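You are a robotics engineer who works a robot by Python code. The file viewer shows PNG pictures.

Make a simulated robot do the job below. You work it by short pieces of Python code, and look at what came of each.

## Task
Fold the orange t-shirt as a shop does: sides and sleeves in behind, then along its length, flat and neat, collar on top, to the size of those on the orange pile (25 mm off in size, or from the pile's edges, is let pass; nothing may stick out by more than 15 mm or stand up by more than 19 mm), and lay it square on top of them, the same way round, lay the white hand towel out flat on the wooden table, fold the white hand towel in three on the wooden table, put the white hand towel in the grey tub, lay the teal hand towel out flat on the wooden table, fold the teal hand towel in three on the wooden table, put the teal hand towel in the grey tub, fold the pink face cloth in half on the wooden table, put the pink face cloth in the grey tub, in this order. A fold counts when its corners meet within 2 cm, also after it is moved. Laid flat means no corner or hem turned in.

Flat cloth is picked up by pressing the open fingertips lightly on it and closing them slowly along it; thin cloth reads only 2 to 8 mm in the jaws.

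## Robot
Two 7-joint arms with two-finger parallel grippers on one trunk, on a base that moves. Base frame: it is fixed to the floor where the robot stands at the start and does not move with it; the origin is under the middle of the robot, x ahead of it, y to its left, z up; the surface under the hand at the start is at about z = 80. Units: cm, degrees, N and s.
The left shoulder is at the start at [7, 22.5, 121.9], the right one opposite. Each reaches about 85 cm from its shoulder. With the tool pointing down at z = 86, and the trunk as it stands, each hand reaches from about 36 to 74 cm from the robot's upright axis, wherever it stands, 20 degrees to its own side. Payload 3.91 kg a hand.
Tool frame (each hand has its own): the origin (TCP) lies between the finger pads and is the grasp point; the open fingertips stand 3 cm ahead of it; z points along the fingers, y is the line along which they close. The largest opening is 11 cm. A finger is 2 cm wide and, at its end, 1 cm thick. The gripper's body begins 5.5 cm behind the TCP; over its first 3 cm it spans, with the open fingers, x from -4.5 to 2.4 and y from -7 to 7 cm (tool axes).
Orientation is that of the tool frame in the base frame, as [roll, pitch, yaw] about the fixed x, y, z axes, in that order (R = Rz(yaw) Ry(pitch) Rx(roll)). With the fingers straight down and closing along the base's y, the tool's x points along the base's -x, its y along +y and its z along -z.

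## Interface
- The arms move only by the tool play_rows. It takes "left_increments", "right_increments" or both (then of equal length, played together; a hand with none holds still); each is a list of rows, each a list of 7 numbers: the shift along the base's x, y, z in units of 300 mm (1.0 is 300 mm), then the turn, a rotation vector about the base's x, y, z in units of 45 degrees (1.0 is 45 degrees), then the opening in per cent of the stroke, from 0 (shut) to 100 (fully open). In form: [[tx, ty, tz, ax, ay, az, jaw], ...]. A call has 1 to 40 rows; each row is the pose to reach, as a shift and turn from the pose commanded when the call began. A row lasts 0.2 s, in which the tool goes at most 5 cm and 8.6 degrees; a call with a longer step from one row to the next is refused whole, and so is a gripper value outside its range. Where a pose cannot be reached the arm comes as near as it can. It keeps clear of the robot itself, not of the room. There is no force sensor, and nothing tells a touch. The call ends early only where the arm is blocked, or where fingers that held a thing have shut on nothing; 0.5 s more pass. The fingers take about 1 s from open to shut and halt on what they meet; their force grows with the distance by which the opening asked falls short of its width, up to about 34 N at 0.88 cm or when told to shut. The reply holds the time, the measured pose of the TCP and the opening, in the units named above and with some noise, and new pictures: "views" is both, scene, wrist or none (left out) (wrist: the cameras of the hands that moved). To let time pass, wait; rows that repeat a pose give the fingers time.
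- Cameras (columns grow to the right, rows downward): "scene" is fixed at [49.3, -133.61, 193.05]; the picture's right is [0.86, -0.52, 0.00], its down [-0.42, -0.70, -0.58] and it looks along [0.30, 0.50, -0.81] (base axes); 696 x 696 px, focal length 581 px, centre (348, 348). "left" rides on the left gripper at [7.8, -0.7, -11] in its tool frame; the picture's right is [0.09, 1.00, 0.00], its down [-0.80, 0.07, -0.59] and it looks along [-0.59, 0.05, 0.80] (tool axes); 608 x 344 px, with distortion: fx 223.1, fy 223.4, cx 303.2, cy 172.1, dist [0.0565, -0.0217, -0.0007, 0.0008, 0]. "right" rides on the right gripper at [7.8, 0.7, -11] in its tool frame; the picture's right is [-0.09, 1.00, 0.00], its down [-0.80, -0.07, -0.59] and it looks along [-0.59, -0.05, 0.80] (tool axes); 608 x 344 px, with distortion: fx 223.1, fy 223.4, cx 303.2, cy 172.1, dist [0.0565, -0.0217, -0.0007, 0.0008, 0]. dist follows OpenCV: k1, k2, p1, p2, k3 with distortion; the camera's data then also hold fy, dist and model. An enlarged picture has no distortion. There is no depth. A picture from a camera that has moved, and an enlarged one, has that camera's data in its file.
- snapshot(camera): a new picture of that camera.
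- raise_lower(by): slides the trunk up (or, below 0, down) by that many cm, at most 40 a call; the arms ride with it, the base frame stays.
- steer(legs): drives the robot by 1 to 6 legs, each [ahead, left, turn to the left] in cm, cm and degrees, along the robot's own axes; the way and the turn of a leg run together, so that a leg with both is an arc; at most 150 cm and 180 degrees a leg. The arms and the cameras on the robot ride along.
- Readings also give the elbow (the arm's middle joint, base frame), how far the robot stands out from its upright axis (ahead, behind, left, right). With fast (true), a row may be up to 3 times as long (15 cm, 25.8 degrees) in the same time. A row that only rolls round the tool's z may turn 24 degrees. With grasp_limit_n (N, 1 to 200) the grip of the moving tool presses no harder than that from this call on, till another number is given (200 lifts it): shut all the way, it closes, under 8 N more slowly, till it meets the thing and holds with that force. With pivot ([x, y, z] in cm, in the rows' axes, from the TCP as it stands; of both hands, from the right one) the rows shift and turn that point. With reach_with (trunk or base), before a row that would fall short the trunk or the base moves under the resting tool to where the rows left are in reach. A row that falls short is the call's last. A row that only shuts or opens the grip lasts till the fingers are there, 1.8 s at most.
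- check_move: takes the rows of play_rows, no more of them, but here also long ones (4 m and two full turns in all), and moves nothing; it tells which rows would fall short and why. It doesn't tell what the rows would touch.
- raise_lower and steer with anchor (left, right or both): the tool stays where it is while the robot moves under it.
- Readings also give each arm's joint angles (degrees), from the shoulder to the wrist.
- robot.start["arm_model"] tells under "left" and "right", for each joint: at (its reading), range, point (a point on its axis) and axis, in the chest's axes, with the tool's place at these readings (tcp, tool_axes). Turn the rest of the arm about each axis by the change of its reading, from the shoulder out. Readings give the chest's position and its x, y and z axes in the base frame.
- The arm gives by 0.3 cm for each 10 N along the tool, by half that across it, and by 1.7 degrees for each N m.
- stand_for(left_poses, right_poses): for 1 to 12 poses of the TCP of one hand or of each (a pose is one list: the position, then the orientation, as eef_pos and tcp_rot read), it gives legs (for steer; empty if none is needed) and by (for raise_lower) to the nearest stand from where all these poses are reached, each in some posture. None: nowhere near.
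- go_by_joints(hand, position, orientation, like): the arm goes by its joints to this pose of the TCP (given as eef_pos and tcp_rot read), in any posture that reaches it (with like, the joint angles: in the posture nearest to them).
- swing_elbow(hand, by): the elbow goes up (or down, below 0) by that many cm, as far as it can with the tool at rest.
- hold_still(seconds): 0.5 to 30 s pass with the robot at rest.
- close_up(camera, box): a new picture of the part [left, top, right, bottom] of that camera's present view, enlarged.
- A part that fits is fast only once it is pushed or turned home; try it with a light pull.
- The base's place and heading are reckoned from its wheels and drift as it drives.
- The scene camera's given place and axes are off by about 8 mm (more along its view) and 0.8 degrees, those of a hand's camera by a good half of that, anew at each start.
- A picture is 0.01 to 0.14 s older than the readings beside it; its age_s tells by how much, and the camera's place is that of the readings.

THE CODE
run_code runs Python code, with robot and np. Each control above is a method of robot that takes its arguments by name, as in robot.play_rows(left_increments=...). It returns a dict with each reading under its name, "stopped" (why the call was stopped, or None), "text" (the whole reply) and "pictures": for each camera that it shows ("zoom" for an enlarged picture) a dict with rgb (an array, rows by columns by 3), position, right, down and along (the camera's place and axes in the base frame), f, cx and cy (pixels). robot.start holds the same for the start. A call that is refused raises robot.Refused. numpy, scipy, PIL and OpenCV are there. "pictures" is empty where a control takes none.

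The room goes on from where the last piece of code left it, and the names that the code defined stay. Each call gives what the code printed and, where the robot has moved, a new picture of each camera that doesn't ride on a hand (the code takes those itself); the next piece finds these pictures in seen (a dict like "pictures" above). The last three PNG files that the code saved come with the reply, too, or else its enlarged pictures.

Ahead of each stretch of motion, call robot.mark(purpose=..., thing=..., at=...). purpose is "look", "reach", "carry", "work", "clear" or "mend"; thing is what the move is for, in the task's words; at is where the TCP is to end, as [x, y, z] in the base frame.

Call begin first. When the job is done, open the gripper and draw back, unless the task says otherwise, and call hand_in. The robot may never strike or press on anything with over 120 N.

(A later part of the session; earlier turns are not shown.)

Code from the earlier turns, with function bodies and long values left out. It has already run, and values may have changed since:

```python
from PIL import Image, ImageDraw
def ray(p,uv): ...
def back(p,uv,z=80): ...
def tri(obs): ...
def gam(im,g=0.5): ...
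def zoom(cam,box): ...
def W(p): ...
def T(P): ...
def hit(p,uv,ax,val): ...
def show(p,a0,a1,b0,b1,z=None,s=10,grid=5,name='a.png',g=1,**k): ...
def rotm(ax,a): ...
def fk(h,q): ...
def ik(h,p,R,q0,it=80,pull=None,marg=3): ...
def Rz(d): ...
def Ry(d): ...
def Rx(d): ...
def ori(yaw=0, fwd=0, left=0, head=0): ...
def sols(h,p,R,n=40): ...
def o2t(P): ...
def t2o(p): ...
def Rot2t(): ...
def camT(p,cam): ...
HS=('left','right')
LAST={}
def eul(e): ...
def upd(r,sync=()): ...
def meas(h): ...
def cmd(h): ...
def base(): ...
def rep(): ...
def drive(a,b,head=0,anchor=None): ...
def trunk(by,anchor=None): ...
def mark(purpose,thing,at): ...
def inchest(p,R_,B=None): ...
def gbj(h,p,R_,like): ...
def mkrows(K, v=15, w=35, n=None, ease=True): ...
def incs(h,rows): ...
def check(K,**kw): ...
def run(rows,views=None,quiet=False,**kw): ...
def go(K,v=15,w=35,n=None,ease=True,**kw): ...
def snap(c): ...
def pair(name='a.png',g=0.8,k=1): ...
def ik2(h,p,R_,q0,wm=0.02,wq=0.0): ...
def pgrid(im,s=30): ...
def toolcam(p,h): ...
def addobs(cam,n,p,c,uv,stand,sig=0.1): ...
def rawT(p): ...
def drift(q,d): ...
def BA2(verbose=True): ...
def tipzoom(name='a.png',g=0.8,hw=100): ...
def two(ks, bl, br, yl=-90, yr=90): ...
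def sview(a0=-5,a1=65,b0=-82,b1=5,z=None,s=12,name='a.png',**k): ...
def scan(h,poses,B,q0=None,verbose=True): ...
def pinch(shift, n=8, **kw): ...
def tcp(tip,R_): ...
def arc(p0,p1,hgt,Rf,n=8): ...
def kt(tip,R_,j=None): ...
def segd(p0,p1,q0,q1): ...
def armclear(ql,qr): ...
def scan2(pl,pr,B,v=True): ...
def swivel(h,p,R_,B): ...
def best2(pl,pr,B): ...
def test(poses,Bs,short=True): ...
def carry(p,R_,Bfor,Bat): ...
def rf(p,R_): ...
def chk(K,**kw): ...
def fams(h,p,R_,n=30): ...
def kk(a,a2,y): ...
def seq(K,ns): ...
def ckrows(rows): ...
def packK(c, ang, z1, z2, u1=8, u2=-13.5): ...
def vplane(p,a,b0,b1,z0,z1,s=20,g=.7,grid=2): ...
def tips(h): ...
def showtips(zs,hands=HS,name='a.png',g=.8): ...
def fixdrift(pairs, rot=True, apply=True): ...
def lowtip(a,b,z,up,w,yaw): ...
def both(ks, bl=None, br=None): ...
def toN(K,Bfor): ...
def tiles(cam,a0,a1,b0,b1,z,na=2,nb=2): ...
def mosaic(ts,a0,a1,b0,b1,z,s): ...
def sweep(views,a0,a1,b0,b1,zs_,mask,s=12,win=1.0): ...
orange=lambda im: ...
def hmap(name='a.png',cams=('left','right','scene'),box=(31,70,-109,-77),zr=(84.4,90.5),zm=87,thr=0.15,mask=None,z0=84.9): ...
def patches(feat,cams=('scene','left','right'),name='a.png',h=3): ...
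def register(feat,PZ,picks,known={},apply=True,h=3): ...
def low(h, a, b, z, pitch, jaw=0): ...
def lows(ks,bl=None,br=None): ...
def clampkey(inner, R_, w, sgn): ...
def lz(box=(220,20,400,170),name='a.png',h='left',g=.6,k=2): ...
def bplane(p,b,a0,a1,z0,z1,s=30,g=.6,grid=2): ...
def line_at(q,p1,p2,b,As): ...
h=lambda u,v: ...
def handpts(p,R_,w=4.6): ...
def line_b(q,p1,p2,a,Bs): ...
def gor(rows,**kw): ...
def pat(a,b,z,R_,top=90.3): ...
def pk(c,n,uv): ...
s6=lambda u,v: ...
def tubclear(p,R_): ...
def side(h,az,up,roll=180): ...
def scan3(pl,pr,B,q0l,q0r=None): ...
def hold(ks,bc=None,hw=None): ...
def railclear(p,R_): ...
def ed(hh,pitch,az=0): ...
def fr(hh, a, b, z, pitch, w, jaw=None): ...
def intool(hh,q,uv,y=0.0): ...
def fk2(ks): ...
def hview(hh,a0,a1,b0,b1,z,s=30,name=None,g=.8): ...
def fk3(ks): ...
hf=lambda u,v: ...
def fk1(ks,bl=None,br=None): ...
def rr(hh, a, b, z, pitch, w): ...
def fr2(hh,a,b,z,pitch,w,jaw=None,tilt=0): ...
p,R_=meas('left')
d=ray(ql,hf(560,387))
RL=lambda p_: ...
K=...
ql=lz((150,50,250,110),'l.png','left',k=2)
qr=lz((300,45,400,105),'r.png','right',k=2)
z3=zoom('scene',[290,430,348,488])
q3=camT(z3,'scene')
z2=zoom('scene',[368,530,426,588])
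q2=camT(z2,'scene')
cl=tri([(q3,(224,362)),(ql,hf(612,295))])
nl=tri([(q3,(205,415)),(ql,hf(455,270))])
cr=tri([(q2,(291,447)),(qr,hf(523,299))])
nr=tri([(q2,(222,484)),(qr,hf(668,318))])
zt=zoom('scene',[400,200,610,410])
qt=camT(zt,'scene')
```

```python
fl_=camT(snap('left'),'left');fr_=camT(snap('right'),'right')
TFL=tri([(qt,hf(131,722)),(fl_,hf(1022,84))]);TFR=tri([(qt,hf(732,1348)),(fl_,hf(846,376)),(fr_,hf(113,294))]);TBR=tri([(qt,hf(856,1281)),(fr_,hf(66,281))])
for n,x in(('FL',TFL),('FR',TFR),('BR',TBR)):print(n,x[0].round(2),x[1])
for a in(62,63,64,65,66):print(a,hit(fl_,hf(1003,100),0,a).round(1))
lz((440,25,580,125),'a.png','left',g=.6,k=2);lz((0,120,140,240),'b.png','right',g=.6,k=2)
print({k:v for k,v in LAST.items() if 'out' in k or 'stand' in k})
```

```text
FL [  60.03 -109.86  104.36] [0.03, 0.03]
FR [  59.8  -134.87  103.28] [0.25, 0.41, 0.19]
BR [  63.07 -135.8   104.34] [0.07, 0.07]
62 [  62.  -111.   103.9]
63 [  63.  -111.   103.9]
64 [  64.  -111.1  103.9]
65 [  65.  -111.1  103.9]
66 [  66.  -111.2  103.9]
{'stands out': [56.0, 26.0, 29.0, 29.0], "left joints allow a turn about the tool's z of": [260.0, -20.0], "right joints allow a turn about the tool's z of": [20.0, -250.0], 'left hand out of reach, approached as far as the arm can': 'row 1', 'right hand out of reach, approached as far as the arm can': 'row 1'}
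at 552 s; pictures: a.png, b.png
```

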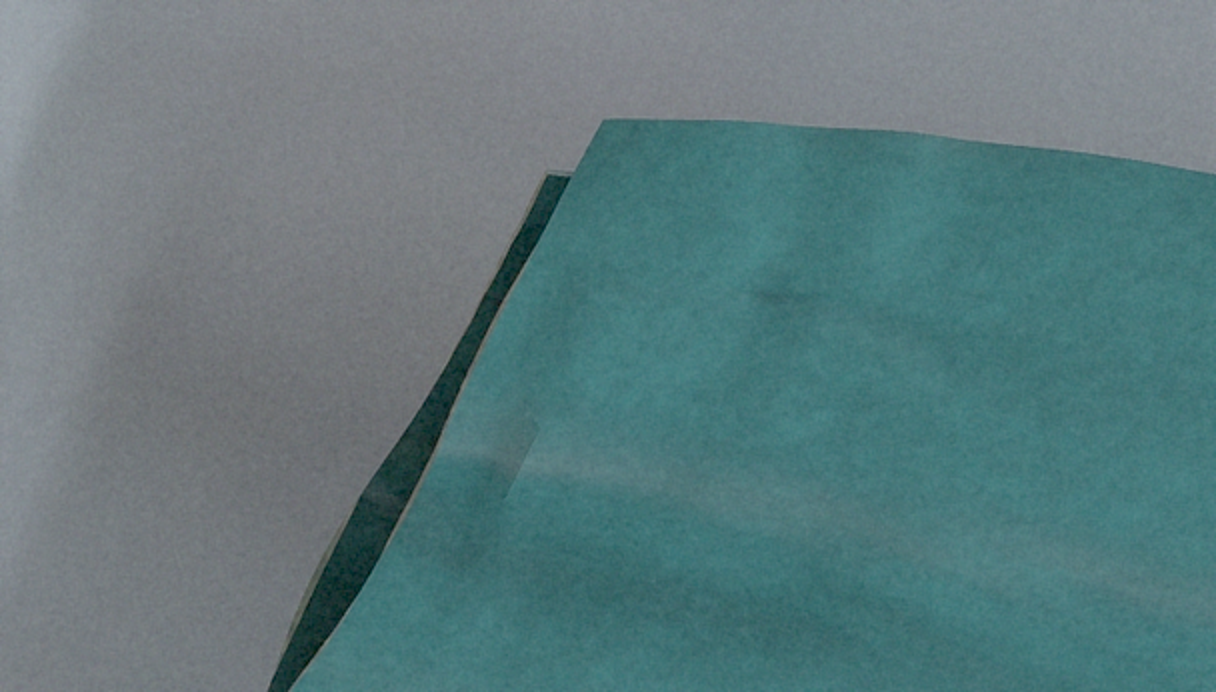

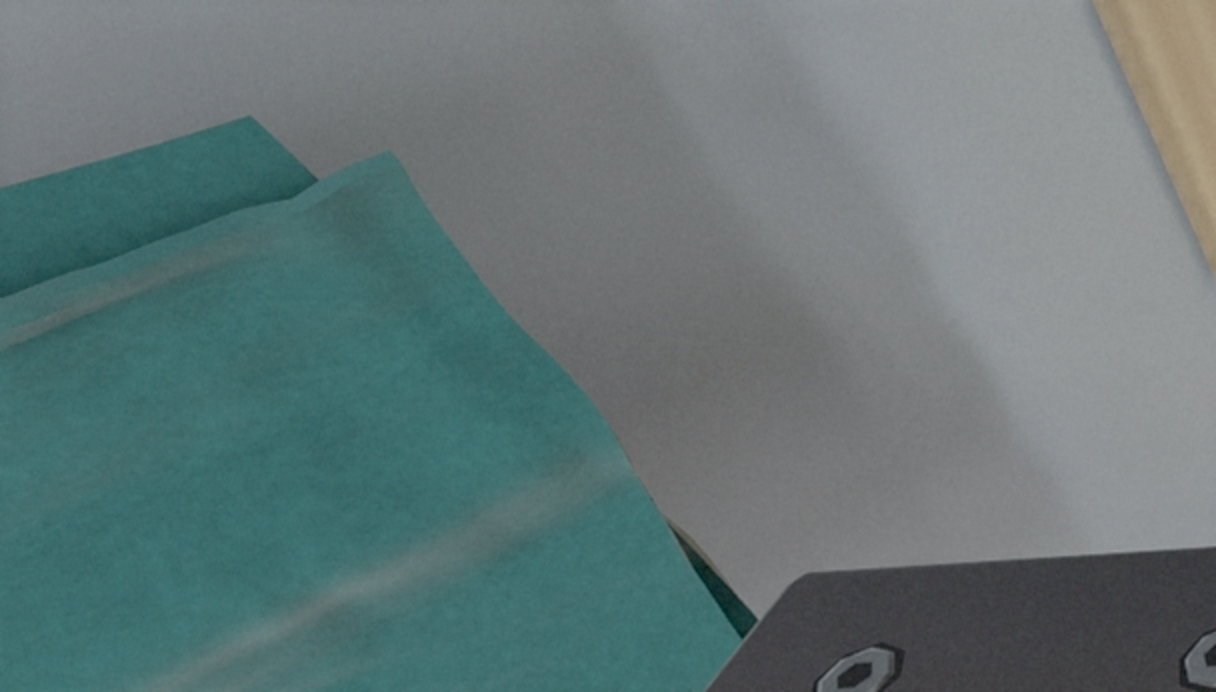

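```python
px=[(131,722),(145,762),(165,802),(182,835),(210,853),(285,865),(293,890),(300,935),(330,968),(380,995),(430,1050),(478,1088),(495,1140),(525,1182),(580,1199),(635,1206),(675,1240),(705,1295),(727,1348)]
for i,u in enumerate(px):
    P=back(qt,hf(*u),104.3);zz=np.interp(P[1],[-135,-129,-110],[103.3,104.1,104.4]);print(back(qt,hf(*u),zz).round(1),end=' ')
print()
def clr(B): return np.hypot(max(0,4-B[0]),max(0,B[1]+139))
for B in([-12,-113.5,0,130],[-14,-115.5,0,130],[-12,-113.5,-10,130],[-12,-113.5,-10,126],[-16,-118,-5,126]):
    print(B,'leg',round(clr(B),1))
    gl=kt((60.3,-112.8,106.2),side('left',55,15));gr=kt((60.0,-131.9,105.3),side('right',62,17))
    pl=[(gl[0]-7*gl[1][:,2],gl[1]),gl[:2],kt((45,-112,113),side('left',50,8,160))[:2],kt((43,-112,140),side('left',45,0,110))[:2],kt((43,-112,157),side('left',45,0,90))[:2]]
    pr=[(gr[0]-7*gr[1][:,2],gr[1]),gr[:2],kt((45,-132,113),side('right',55,8,160))[:2],kt((43,-132,140),side('right',45,0,110))[:2],kt((43,-132,157),side('right',45,0,90))[:2]]
    scan3(pl,pr,B,[30,20,-40,60,-30,-30,0])
```

```text
[  60.  -109.8  104.4] [  59.4 -111.2  104.4] [  58.9 -112.7  104.4] [  58.5 -113.9  104.3] [  58.7 -114.8  104.3] [  60.2 -116.4  104.3] [  59.8 -117.2  104.3] [  58.9 -118.5  104.3] [  58.8 -119.9  104.2] [  59.3 -121.4  104.2] [  59.2 -123.6  104.2] [  59.4 -125.3  104.2] [  58.6 -126.8  104.1] [  58.3 -128.3  104.1] [  59.2 -129.5  104. ] [  60.3 -130.5  103.9] [  60.5 -131.9  103.7] [  60.1 -133.5  103.5] [  59.4 -135.   103.3] 
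[-12, -113.5, 0, 130] leg 30.1
  L [  46   32  -74   60   26   41 -112] 0.0 55 R [  49   29  -59   24   12   82 -110] 0.0 22 clear 34.5 el [ 14. -77. 112.] [  16. -149.  113.]
  L [  50   21  -71   50   20   40 -115] 0.0 44 R [  53   25  -61   25    7   76 -115] 0.0 23 clear 23.0 el [ 17. -82. 112.] [  18. -147.  114.]
  L [  46   53  -77  109   21    6 -101] 0.0 35 R [ 30  71 -56 101  16  35 -90] 0.0 43 clear 22.9 el [  9. -68. 117.] [   1. -164.  121.]
  L [ 78  56 -53 124 -30 -18 -10] 0.0 20 R [ 54  86 -32 121 -19  12 -11] 0.0 23 clear 23.5 el [ 13. -67. 127.] [  -2. -166.  130.]
  L [105  43 -51 103 -51  -9  21] 0.0 33 R [ 97  64 -40 100 -53  13  12] 0.0 31 clear 25.8 el [ 16. -71. 137.] [   9. -162.  133.]
[-14, -115.5, 0, 130] leg 29.6
  L [  48   30  -74   52   27   45 -108] 0.0 50 R [  56   20  -60    8    0   87 -121] 0.1 6 clear 34.4 el [ 13. -80. 112.] [  17. -146.  115.]
  L [  53   18  -71   41   20   46 -112] 0.0 39 R [  59   14  -61    7    0   81 -121] 0.3 5 clear 22.9 el [ 16. -85. 113.] [  19. -144.  116.]
  L [ 53  54 -84 105  24   8 -96] 0.0 39 R [ 26  64 -46  99   6  34 -95] 0.0 45 clear 22.9 el [  8. -70. 119.] [   0. -164.  118.]
  L [ 84  60 -61 120 -25 -13 -11] 0.0 24 R [ 53  75 -27 118 -28   8 -16] 0.0 26 clear 23.5 el [  9. -68. 129.] [   1. -166.  126.]
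  L [109  47 -58 101 -45  -4  20] 0.0 39 R [ 94  58 -37  97 -55   9   9] 0.0 29 clear 25.8 el [ 13. -72. 138.] [  10. -163.  133.]
[-12, -113.5, -10, 130] leg 30.1
  L [  35   46  -63   71   27   38 -113] 0.0 57 R [  59   12  -66    7    0   85 -120] 1.6 5 clear 33.8 el [ 15. -75. 112.] [  15. -145.  115.]
  L [  41   37  -62   64   20   36 -117] 0.0 55 R [  61    6  -66    7    0   78 -120] 1.7 5 clear 22.4 el [ 18. -79. 112.] [  17. -143.  116.]
  L [  25   65  -58  116   23    6 -103] 0.0 28 R [  36   53  -52   94   -4   36 -100] 0.0 50 clear 22.9 el [ 10. -68. 117.] [  -1. -162.  115.]
  L [ 60  67 -29 131 -37 -19  -8] 0.0 13 R [ 63  61 -36 113 -33   9 -20] 0.0 31 clear 23.5 el [ 15. -68. 125.] [   1. -164.  125.]
  L [102  53 -42 110 -60 -11  24] 0.0 24 R [ 97  49 -42  93 -51  12   7] 0.0 33 clear 25.8 el [ 21. -73. 135.] [   7. -162.  134.]
[-12, -113.5, -10, 126] leg 30.1
  L [  37   50  -63   79   25   34 -112] 0.0 59 R [  62   12  -66    8    0   86 -117] 0.2 6 clear 34.4 el [ 15. -73. 110.] [  16. -146.  113.]
  L [  43   41  -62   71   18   31 -116] 0.0 56 R [  64    6  -67    7    0   80 -117] 0.5 5 clear 22.8 el [ 18. -77. 109.] [  17. -143.  114.]
  L [ 31  69 -59 121  22   1 -99] 0.0 23 R [  34   53  -43   97  -12   33 -100] 0.0 47 clear 22.9 el [ 10. -67. 116.] [  -1. -162.  111.]
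  L [ 73  66 -35 128 -42 -17  -2] 0.0 16 R [ 68  56 -31 109 -41   8 -19] 0.0 35 clear 23.5 el [ 16. -68. 124.] [   3. -163.  121.]
  L [113  51 -49 103 -60  -8  25] 0.0 24 R [103  44 -41  85 -57  12   5] 0.0 27 clear 25.8 el [ 20. -73. 135.] [   9. -160.  133.]
[-16, -118, -5, 126] leg 29.0
  L [  47   41  -68   60   23   44 -107] 0.0 58 R [  62   12  -64    7    0   82 -119] 0.6 5 clear 34.2 el [ 12. -79. 110.] [  15. -148.  113.]
  L [  53   30  -67   51   17   42 -111] 0.0 49 R [  65    7  -65    7    0   74 -119] 1.3 5 clear 22.6 el [ 16. -84. 110.] [  16. -145.  114.]
  L [ 45  65 -69 109  18   9 -92] 0.0 35 R [  35   51  -42   95  -11   28 -101] 0.0 49 clear 22.9 el [  6. -71. 116.] [  -0. -164.  111.]
  L [ 81  65 -49 117 -33  -7  -9] 0.0 27 R [ 69  52 -32 107 -43   1 -21] 0.0 37 clear 23.5 el [  9. -71. 125.] [   5. -165.  121.]
  L [110  49 -52  93 -54  -1  16] 0.0 30 R [103  41 -41  83 -57   6   4] 0.0 27 clear 25.8 el [ 13. -76. 134.] [  10. -161.  133.]
at 552 s; pictures: none, as the robot has not moved
```

```python
BF=np.array([-12,-113.5,0,128]);RLg=side('left',68,15);RRg=side('right',60,17)
GL=np.array([59.6,-112.8,106.3]);GR=np.array([60.4,-131.9,105.5])
SL=GL-7*RLg[:,2]+[-4,0,0];SR=GR-7*RRg[:,2]+[-4,0,0]
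scan3([kt(SL,RLg)[:2],kt(GL,RLg)[:2]],[kt(SR,RRg)[:2],kt(GR,RRg)[:2]],BF,[30,20,-40,60,-30,-30,-100])
B=base();off=np.array([B[0]-BF[0],B[1]-BF[1],B[3]-BF[3]]);print(off,SL+off,SR+off)
K={'left':[kt(SL+off,RLg,35)],'right':[kt(SR+off,RRg,33)]}
rows=mkrows(K,v=16,w=35);ckrows(rows)
idx=[0,4,8,12,len(rows['left'])-1]
scan3([rows['left'][i][:2] for i in idx],[rows['right'][i][:2] for i in idx],B,LAST['left_joint angles'],LAST['right_joint angles'])
for hh in HS: print(hh,[tubclear(*rows[hh][i][:2])[0] for i in idx],[round(handpts(*rows[hh][i][:2])[:,2].min(),1) for i in idx])
```

```text
L [  40   33  -51   63  -14   54 -135] 0.0 37 R [  36   43  -44   55   -9   68 -129] 0.0 43 clear 36.8 el [ 13. -76. 109.] [   9. -155.  110.]
  L [  54   18  -58   40  -12   57 -132] 0.0 38 R [  51   30  -54   36   -8   68 -127] 0.0 34 clear 24.8 el [ 19. -83. 112.] [  16. -149.  112.]
[-13.67253313 -12.92769754   8.95      ] [  39.39457158 -119.45856172  113.43826668] [  39.38040022 -150.62498702  112.40339807]
22 every row is in reach
  L [-10   3 -28 106  31 -41 -97] 0.0 26 R [ -4   4 -23 107  30 -66 -99] 0.0 27 clear 11.7 el [ -22. -103.  107.] [ -19. -150.  107.]
  L [  -9   11  -28  105   21  -24 -100] 0.0 34 R [ -9  12 -19 111  13 -45 -99] 0.0 33 clear 14.8 el [-22. -99. 107.] [ -22. -154.  108.]
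  L [  -5   19  -28  100   12   -5 -104] 0.0 42 R [  -9   23  -16  107    4  -19 -100] 0.0 37 clear 17.8 el [-19. -95. 108.] [ -22. -160.  109.]
  L [   5   27  -30   92    4   15 -111] 0.0 50 R [  -4   33  -16   97   -2    9 -106] 0.0 47 clear 22.8 el [-15. -91. 110.] [ -19. -165.  112.]
  L [  42   35  -56   63   -6   54 -128] 0.0 44 R [  36   43  -47   55   -3   68 -124] 0.0 47 clear 36.8 el [ -1. -88. 119.] [  -5. -168.  120.]
left [7.1, 6.8, 7.6, 9.4, 17.9] [np.float64(95.1), np.float64(94.8), np.float64(95.6), np.float64(97.3), np.float64(102.4)]
right [9.9, 8.9, 8.9, 12.4, 19.8] [np.float64(97.9), np.float64(96.9), np.float64(96.6), np.float64(97.8), np.float64(100.5)]
at 552 s; pictures: scene
```

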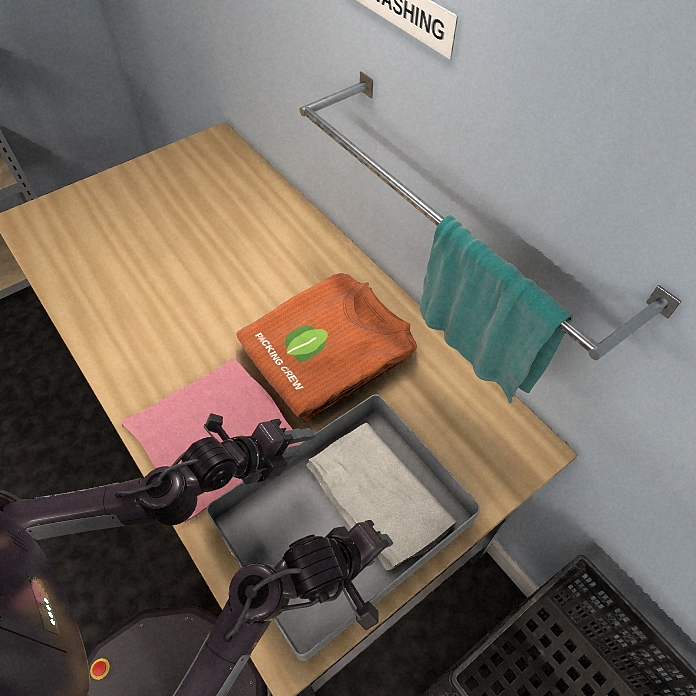

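```python
mark('reach','teal hand towel',kt(GL,RLg)[0])
r=run(rows,quiet=True)
drive(-12.2,-113.3,0)
trunk(-9)
pair('b.png',.7,2)
zt=zoom('scene',[370,200,640,470]);qt=showtips(zt,name='a.png')
```

```text
t 559.8 stopped None base [ -12.2 -113.4    0.1  136.9]
  left [  51.63 -103.22  112.56] err [0. 0. 0.] 0.0 z [ 0.36 -0.89  0.26] x [-0.1   0.24  0.97] w 3.88 q [  40   36  -54   66   -7   54 -129] el [ 12. -75. 118.]
  right [  51.52 -139.47  111.48] err [0. 0. 0.] 0.0 z [0.47 0.83 0.3 ] x [-0.14 -0.26  0.95] w 3.64 q [  34   43  -38   57  -20   66 -137] el [   9. -155.  119.]
t 561.5 stopped None base [ -12.2 -113.4    0.   127.9]
  left [  51.58 -103.26  103.71] err [0. 0. 0.] 0.0 z [ 0.36 -0.89  0.26] x [-0.1   0.24  0.97] w 3.88 q [  40   36  -54   66   -7   54 -129] el [ 12. -75. 109.]
  right [  51.39 -139.54  102.57] err [0. 0. 0.] 0.0 z [0.47 0.83 0.3 ] x [-0.14 -0.26  0.95] w 3.64 q [  34   43  -38   57  -20   66 -137] el [   9. -155.  110.]
left (-1, -1) [  54.6 -105.4  103.6] 35.4 284.7
left (-1, 1) [  54.4 -105.   105.4] 30.9 266.8
left (1, -1) [  51.  -106.9  103.6] 10.2 319.2
left (1, 1) [  50.8 -106.4  105.4] 5.4 301.5
right (-1, -1) [  51.4 -135.9  102.6] 282.3 602.5
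right (-1, 1) [  51.1 -136.4  104.4] 289.8 597.7
right (1, -1) [  54.5 -137.7  102.5] 335.2 596.5
right (1, 1) [  54.3 -138.2  104.4] 343.6 591.6
at 561 s; pictures: scene, b.png, a.png
```

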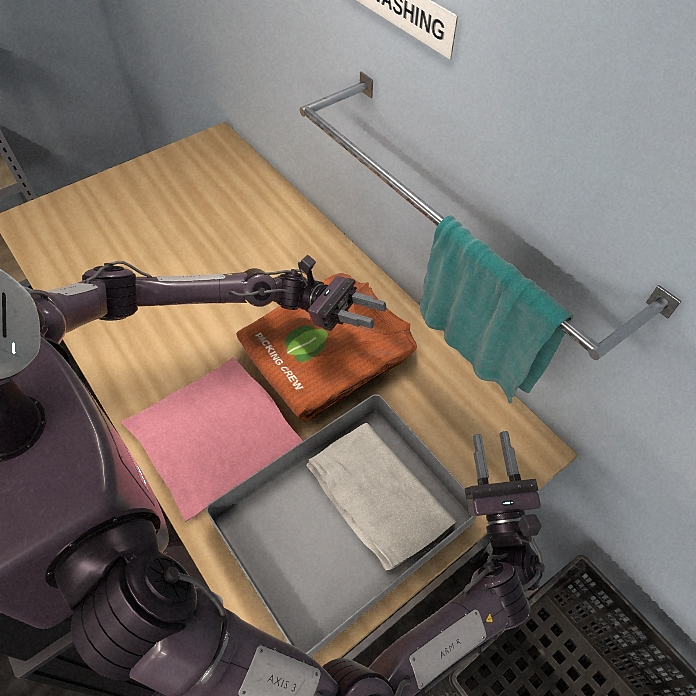

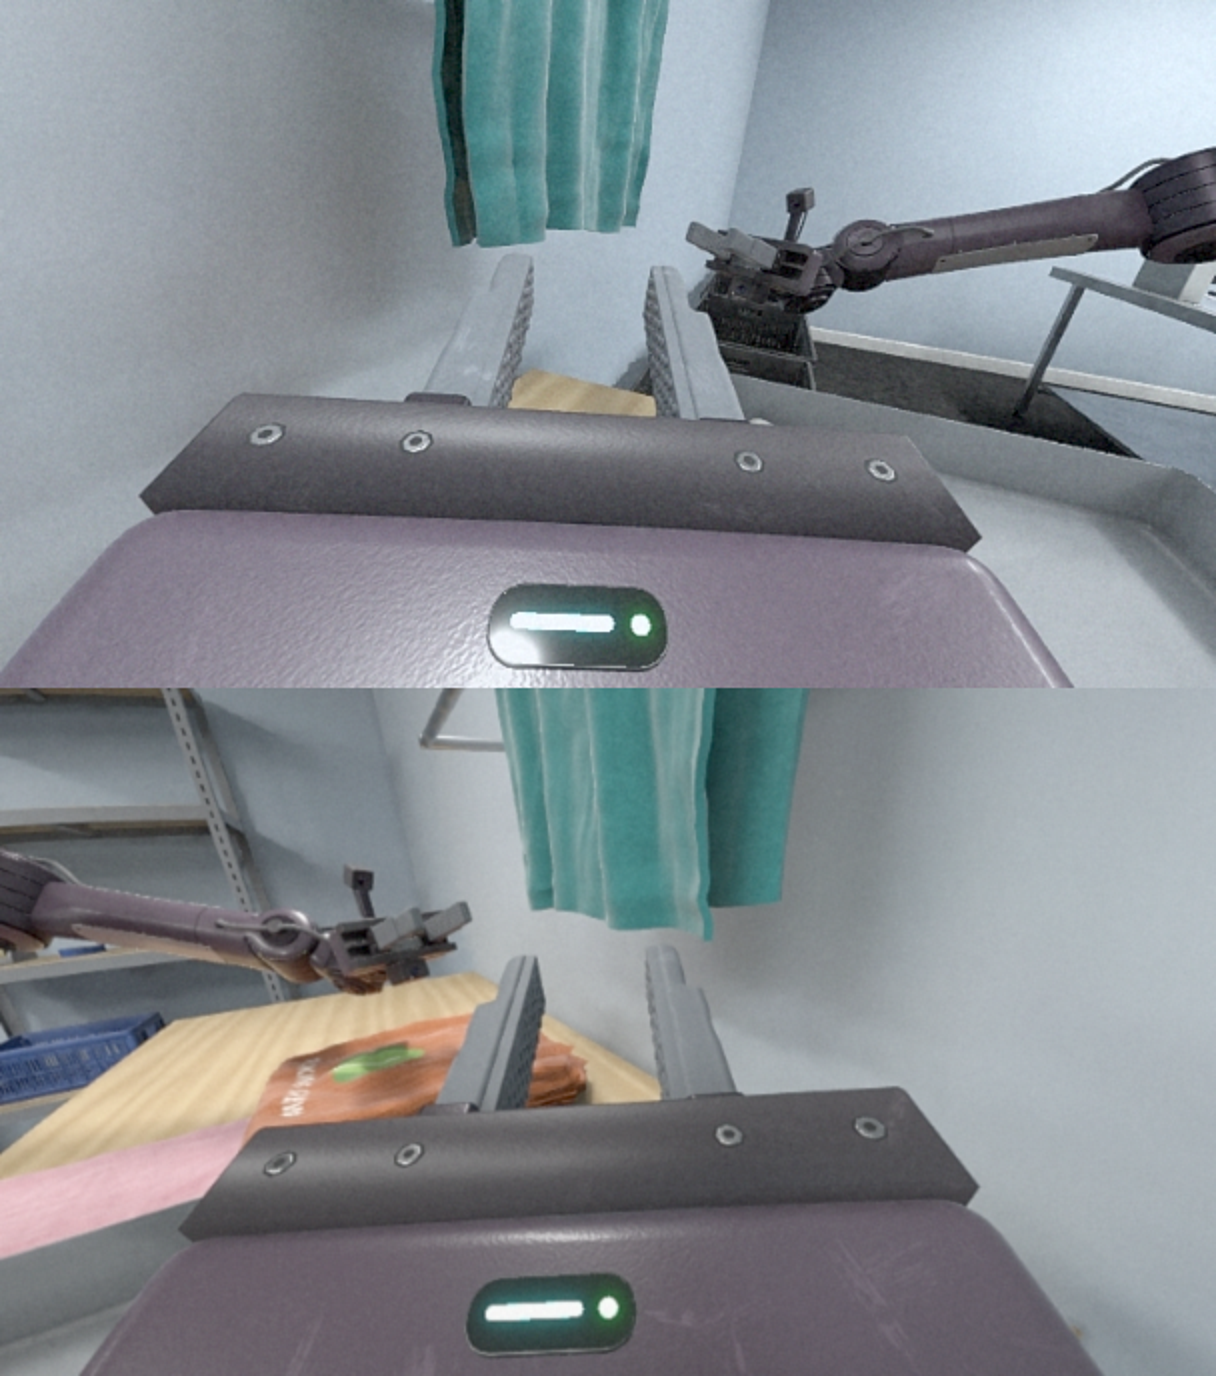

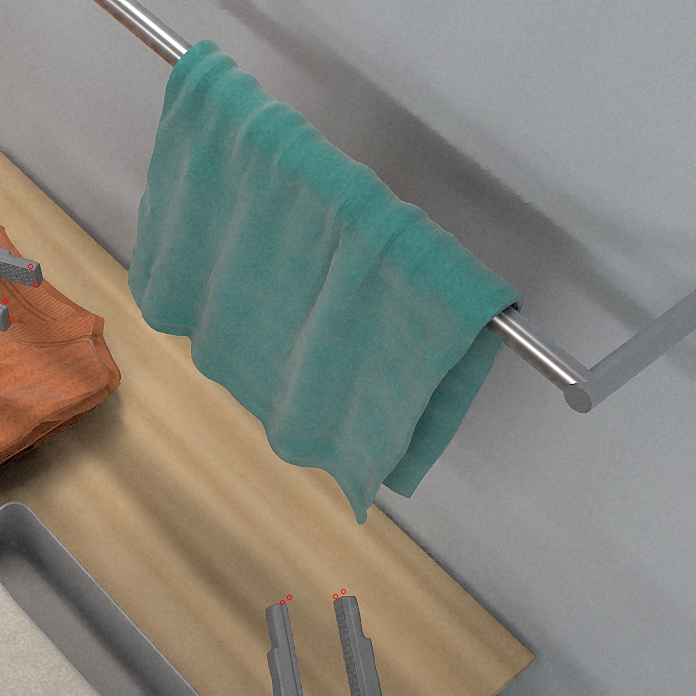

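```python
ql=lz((195,50,295,130),'a.png','left',g=.55,k=2);qr=lz((300,55,420,135),'b.png','right',g=.55,k=2)
```

```text
at 561 s; pictures: a.png, b.png
```

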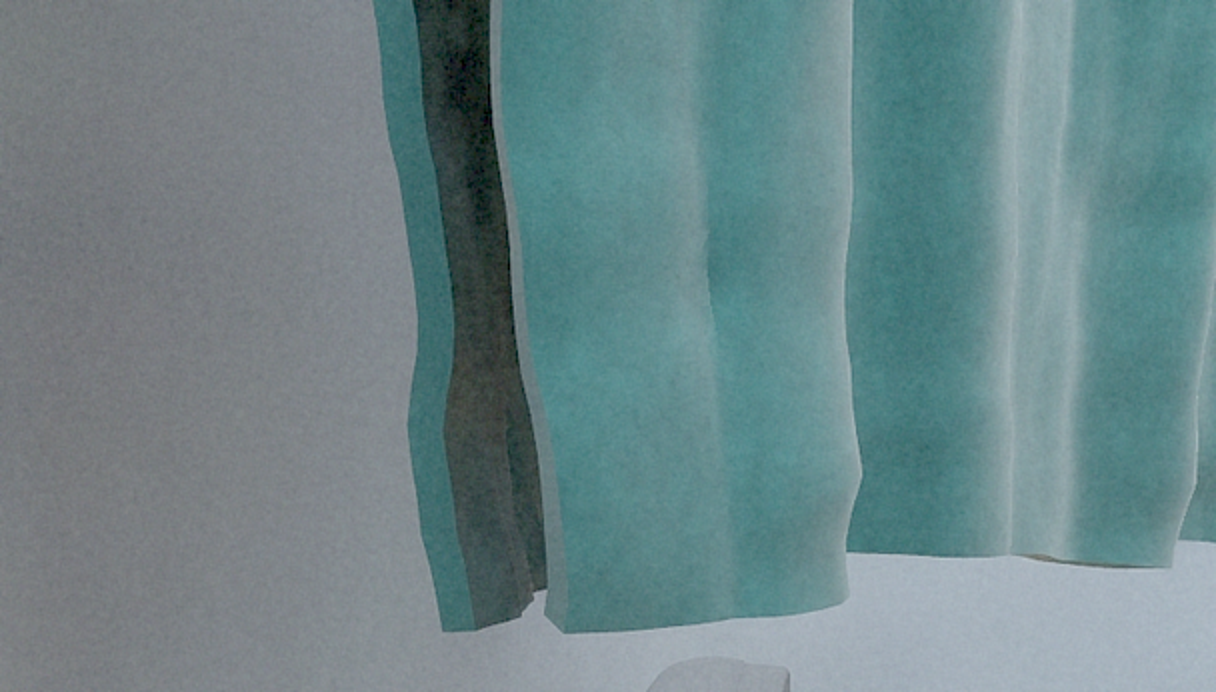

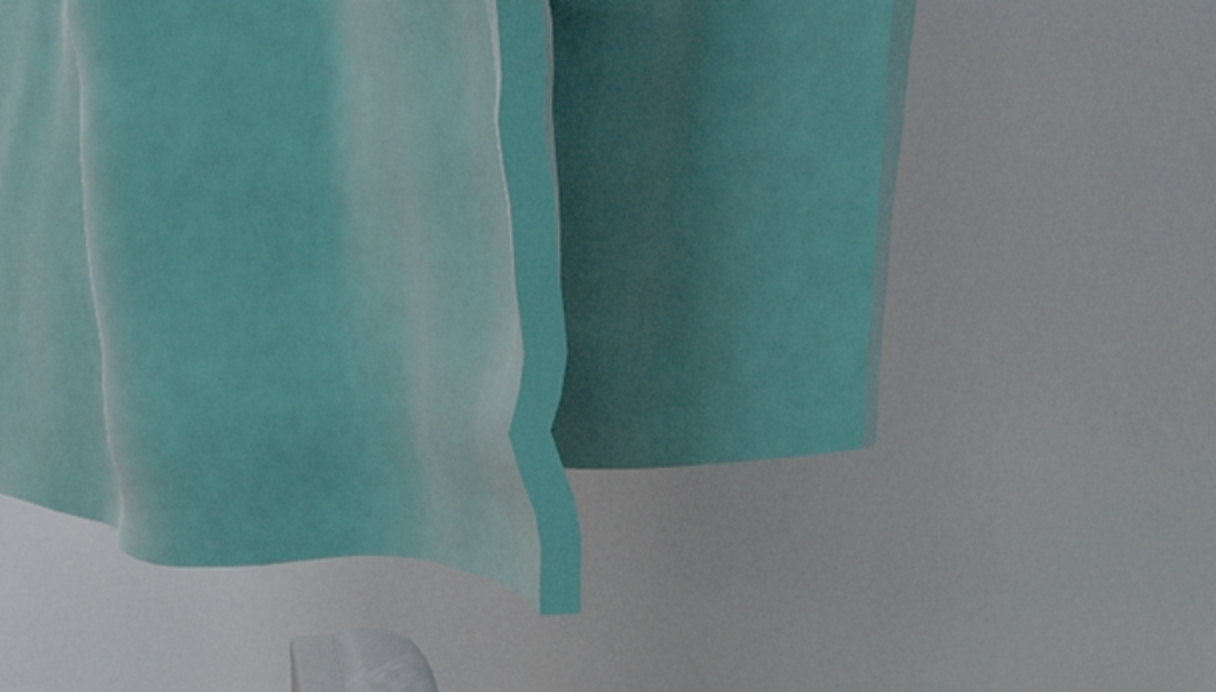

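```python
zt2=zoom('scene',[400,200,610,410]);qt=camT(zt2,'scene')
a1=tri([(fl_,hf(1022,84)),(ql,hf(566,632))]);a2=tri([(fl_,hf(1005,100)),(ql,hf(472,630))]);a3=tri([(qt,hf(131,722)),(ql,hf(566,632))])
b1=tri([(qt,hf(732,1348)),(qr,hf(560,613))]);b2=tri([(qt,hf(856,1281)),(qr,hf(868,447))]);b3=tri([(fr_,hf(113,294)),(qr,hf(541,614))])
for n,x in(('FL',a1),('BL',a2),('FL sc',a3),('FR sc',b1),('BR sc',b2),('FR',b3)):print(n,x[0].round(2),x[1])
print('cam',ql['position'].round(1),qr['position'].round(1))
for nm,u in(('front in',(546,612)),('back in',(472,630)),('back out',(442,631))):print(nm,back(ql,hf(*u),104.2).round(2))
# edges higher up, on the plane b of the corners
for nm,us,bb in(('front',[(548,560),(530,430),(513,280),(492,100)],-110.0),('back',[(458,560),(444,430),(450,280),(425,100)],-111.0)):
    print(nm,[hit(ql,hf(*u),1,bb).round(1).tolist() for u in us])
print([back(ql,hf(*u),104.3).round(1).tolist() for u in[(640,629),(730,618),(845,598)]],[back(ql,hf(*u),104.0).round(1).tolist() for u in[(520,616),(533,595)]])
```

```text
FL [  59.88 -109.88  104.34] [0.0, 0.0]
BL [  61.92 -110.96  103.96] [0.0, 0.0]
FL sc [  59.94 -109.88  104.38] [0.07, 0.07]
FR sc [  59.67 -135.14  103.33] [0.14, 0.14]
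BR sc [  63.01 -136.06  104.66] [0.17, 0.17]
FR [  59.8  -134.93  103.22] [0.12, 0.12]
cam [ 47.2 -91.7 108.1] [  46.2 -151.2  106.4]
front in [  61.28 -111.49  104.2 ]
back in [  61.07 -109.86  104.2 ]
back out [  61.24 -109.56  104.2 ]
front [[60.2, -110.0, 105.1], [60.4, -110.0, 106.4], [60.6, -110.0, 107.8], [60.8, -110.0, 109.5]]
back [[62.1, -111.0, 104.7], [62.3, -111.0, 106.2], [62.1, -111.0, 107.8], [62.4, -111.0, 109.5]]
[[59.6, -110.9, 104.3], [59.3, -112.4, 104.3], [59.2, -115.0, 104.3]] [[62.0, -112.0, 104.0], [62.9, -113.5, 104.0]]
at 561 s; pictures: 1232_zoom.png
```

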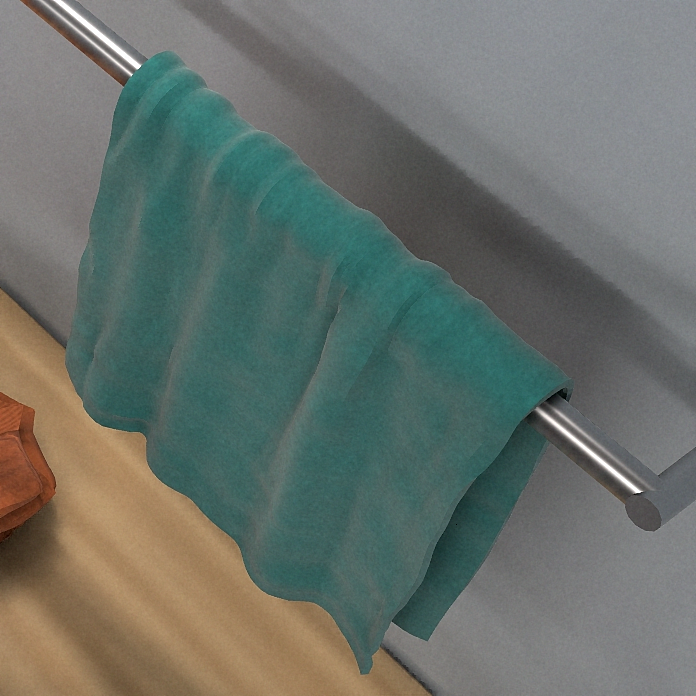

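```python
GL=np.array([59.35,-113.05,106.3]);GR=np.array([60.3,-132.0,105.3])
K={'left':[kt((57.6,-106.3,105.5),RLg),kt((59.3,-108.8,106.1),RLg),kt((59.35,-111,106.25),RLg),kt(GL,RLg)],
   'right':[kt((56.3,-138.2,103.9),RRg),kt(GR-4.6*RRg[:,2],RRg),kt(GR-2.2*RRg[:,2],RRg),kt(GR,RRg)]}
r=gor(mkrows(K,v=6))
ql=lz((230,40,370,170),'a.png','left',g=.55,k=2);qr=lz((230,40,370,170),'b.png','right',g=.55,k=2)
```

```text
13 every row is in reach
t 565.1 stopped None base [ -12.2 -113.4    0.   127.9]
  left [  58.24 -110.34  105.46] err [-0.02  0.02 -0.06] 0.2 z [ 0.36 -0.89  0.26] x [-0.1   0.24  0.97] w 3.88 q [  53   20  -60   45   -7   55 -128] el [ 18. -82. 111.]
  right [  58.91 -134.5   104.33] err [ 0.05 -0.02 -0.09] 0.2 z [0.48 0.83 0.3 ] x [-0.15 -0.26  0.96] w 3.64 q [  50   31  -50   38  -17   67 -135] el [  16. -150.  112.]
at 565 s; pictures: scene, a.png, b.png
```

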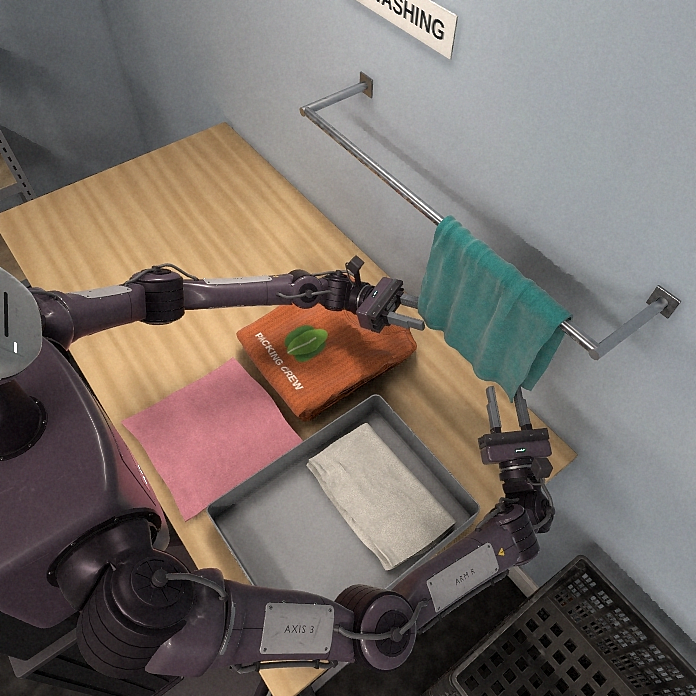

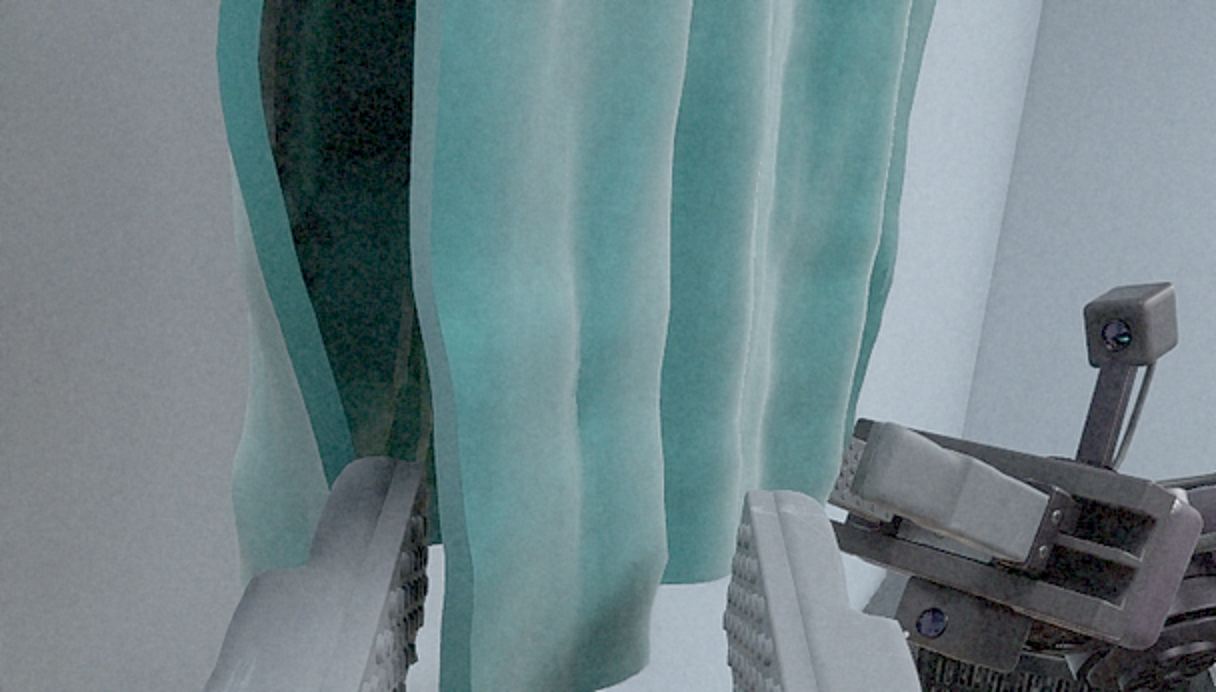

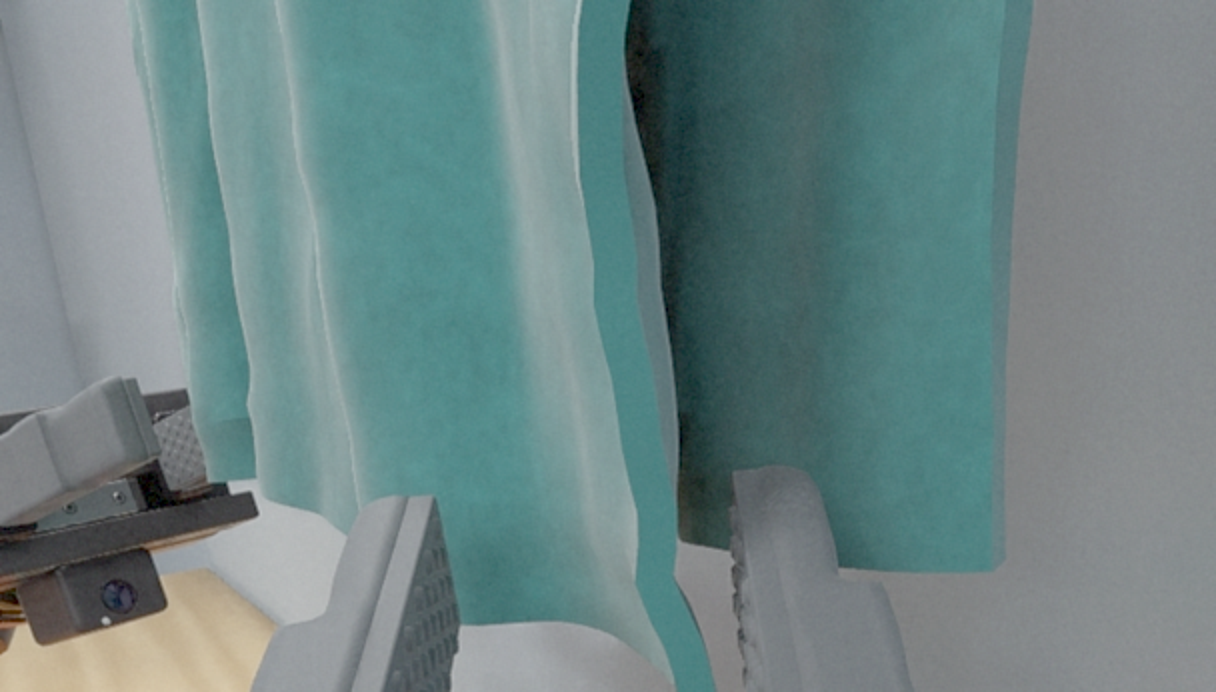

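```python
r=pinch({'left':(-0.7,0,0),'right':(-0.1,0,0)},n=5)
ql=lz((230,40,370,190),'a.png','left',g=.55,k=2);qr=lz((230,40,370,190),'b.png','right',g=.55,k=2)
```

```text
t 567.0 stopped None base [ -12.2 -113.4    0.   127.9]
  left [  57.59 -110.35  105.42] err [ 0.02  0.01 -0.1 ] 0.2 z [ 0.36 -0.9   0.26] x [-0.09  0.24  0.97] w 0.31 q [  52   21  -60   48   -7   54 -128] el [ 18. -82. 111.]
  right [  58.79 -134.53  104.31] err [ 0.02 -0.04 -0.11] 0.3 z [0.48 0.83 0.3 ] x [-0.15 -0.26  0.95] w 0.31 q [  50   31  -49   38  -17   67 -134] el [  16. -150.  112.]
at 568 s; pictures: scene, a.png, b.png
```

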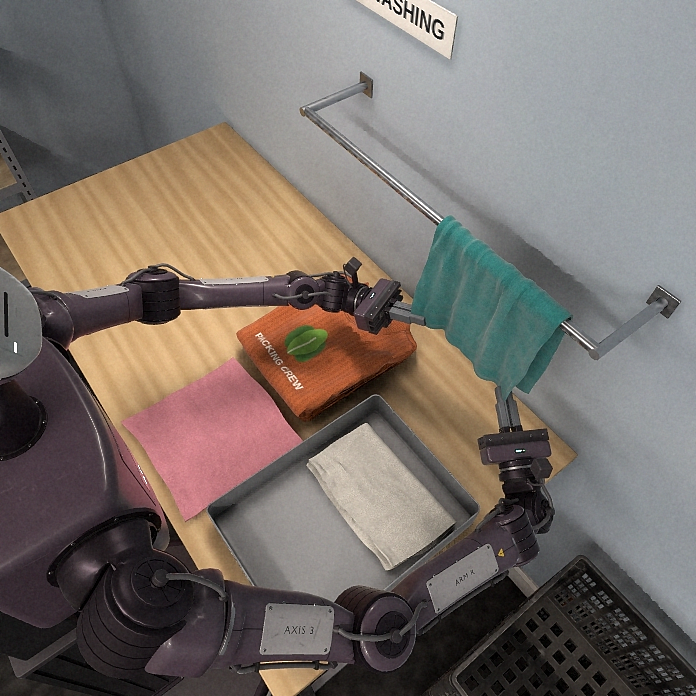

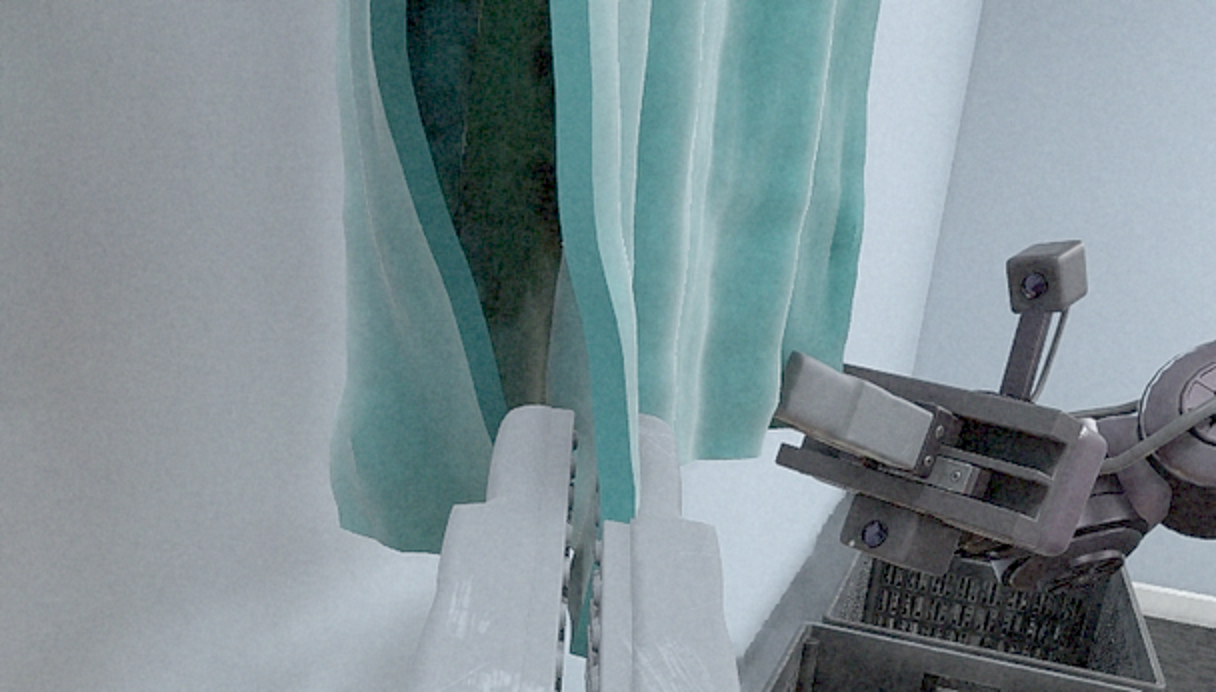

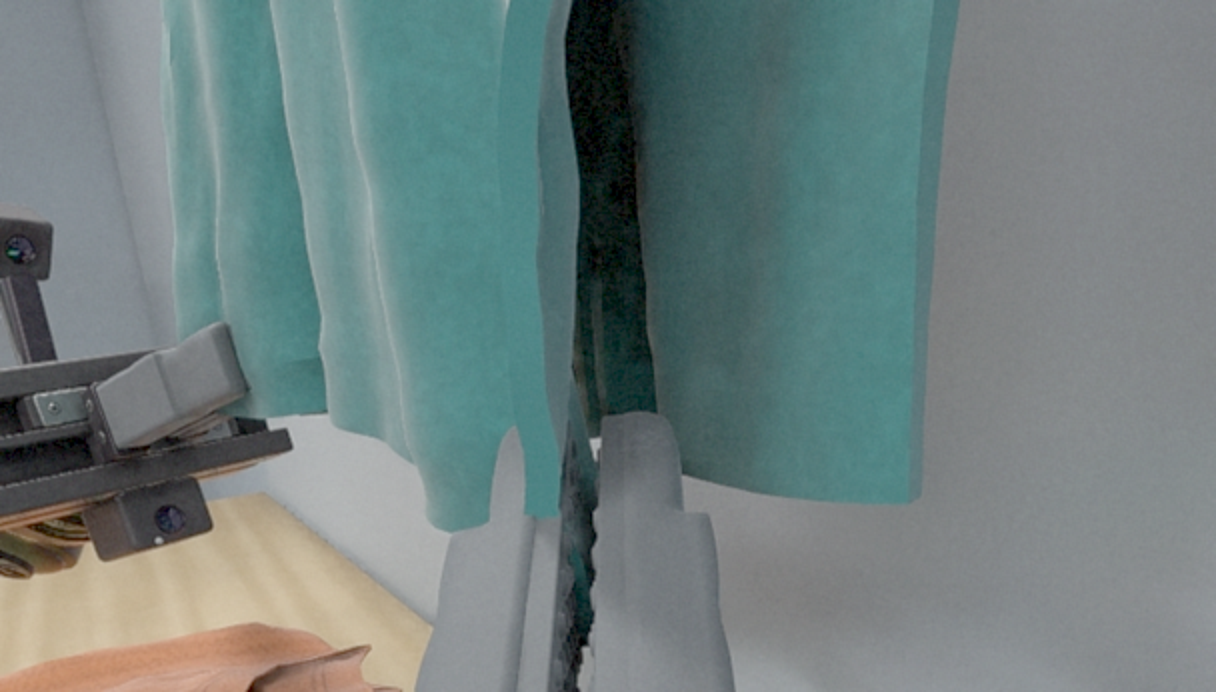

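```python
BC=-122.4
mark('carry','teal hand towel',(41,BC+12.3,172))
ks=[(52,106.3,9.7,62,14,175),(45,113,10.0,54,8,160),(43,125,10.2,48,3,135),(43,140,10.2,45,0,110),(43,155,10.2,45,0,90)]
K={hh:[kt((a,BC+s*hw,z),side(hh,az,up,ro)) for a,z,hw,az,up,ro in ks] for hh,s in(('left',1),('right',-1))}
rows=mkrows(K,v=14,w=35)
print([ (railclear(*rows['left'][i][:2]),railclear(*rows['right'][i][:2])) for i in range(0,len(rows['left']),3)])
r=gor(rows)
pair('b.png',.7,1)
```

```text
[(13.9, 15.4), (17.4, 17.4), (18.9, 18.9), (18.0, 18.0), (17.5, 17.5), (18.7, 18.7), (22.0, 22.0), (27.0, 27.0)]
24 every row is in reach
t 573.3 stopped None base [ -12.2 -113.4    0.   128. ]
  left [  40.87 -110.09  154.85] err [-0.01 -0.01 -0.15] 0.5 z [ 0.7  -0.71  0.  ] x [0.71 0.7  0.01] w 0.31 q [ 89  27 -24 101 -69 -22  10] el [ 22. -78. 130.]
  right [  40.93 -134.81  154.94] err [ 0.05 -0.09 -0.06] 0.3 z [0.71 0.7  0.  ] x [ 0.7  -0.71  0.  ] w 0.31 q [ 86  55 -19  98 -67   6   5] el [  13. -160.  129.]
at 574 s; pictures: scene, b.png
```

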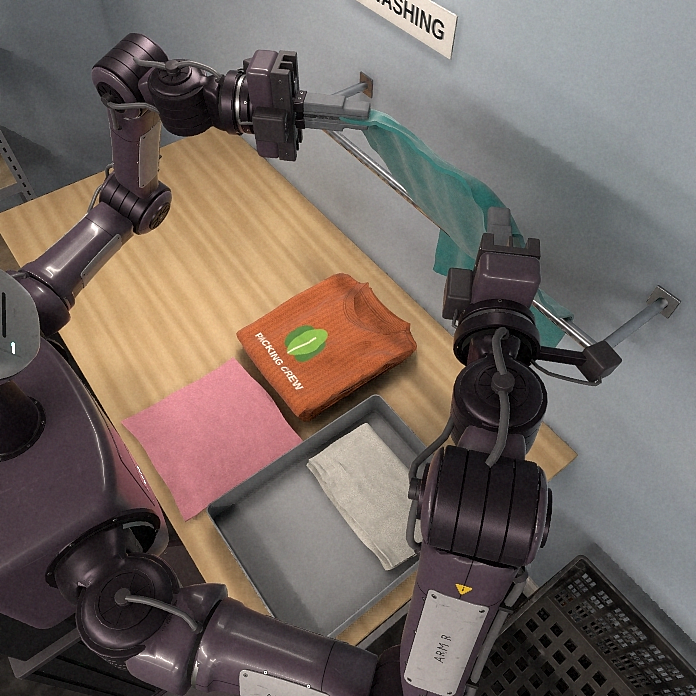

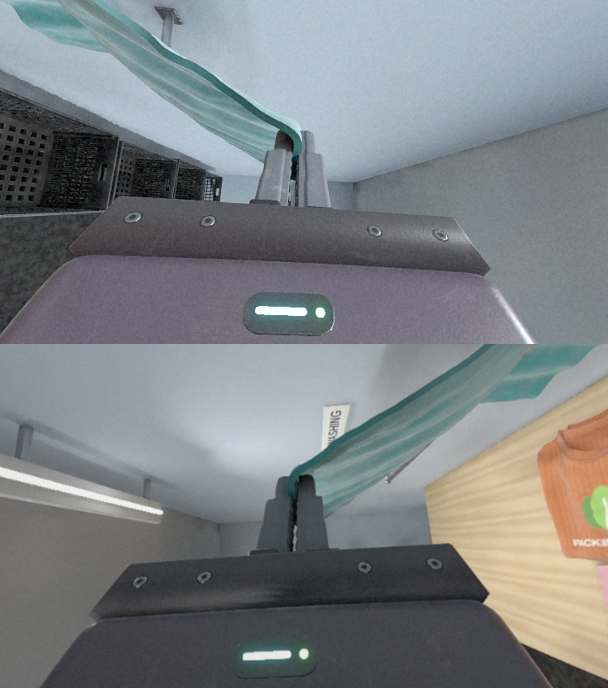

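```python
r=trunk(16.4)
pair('b.png',.7,1)
```

```text
t 576.4 stopped None base [ -12.2 -113.4    0.   144.4]
  left [  41.03 -110.12  171.2 ] err [0. 0. 0.] 0.0 z [ 0.7  -0.71  0.  ] x [0.71 0.7  0.01] w 0.31 q [ 89  26 -23 101 -70 -22  10] el [ 22. -78. 146.]
  right [  41.02 -134.78  171.27] err [0. 0. 0.] 0.0 z [0.71 0.7  0.  ] x [ 0.7  -0.71  0.  ] w 0.31 q [ 86  54 -19  98 -67   6   5] el [  13. -160.  145.]
at 577 s; pictures: scene, b.png
```

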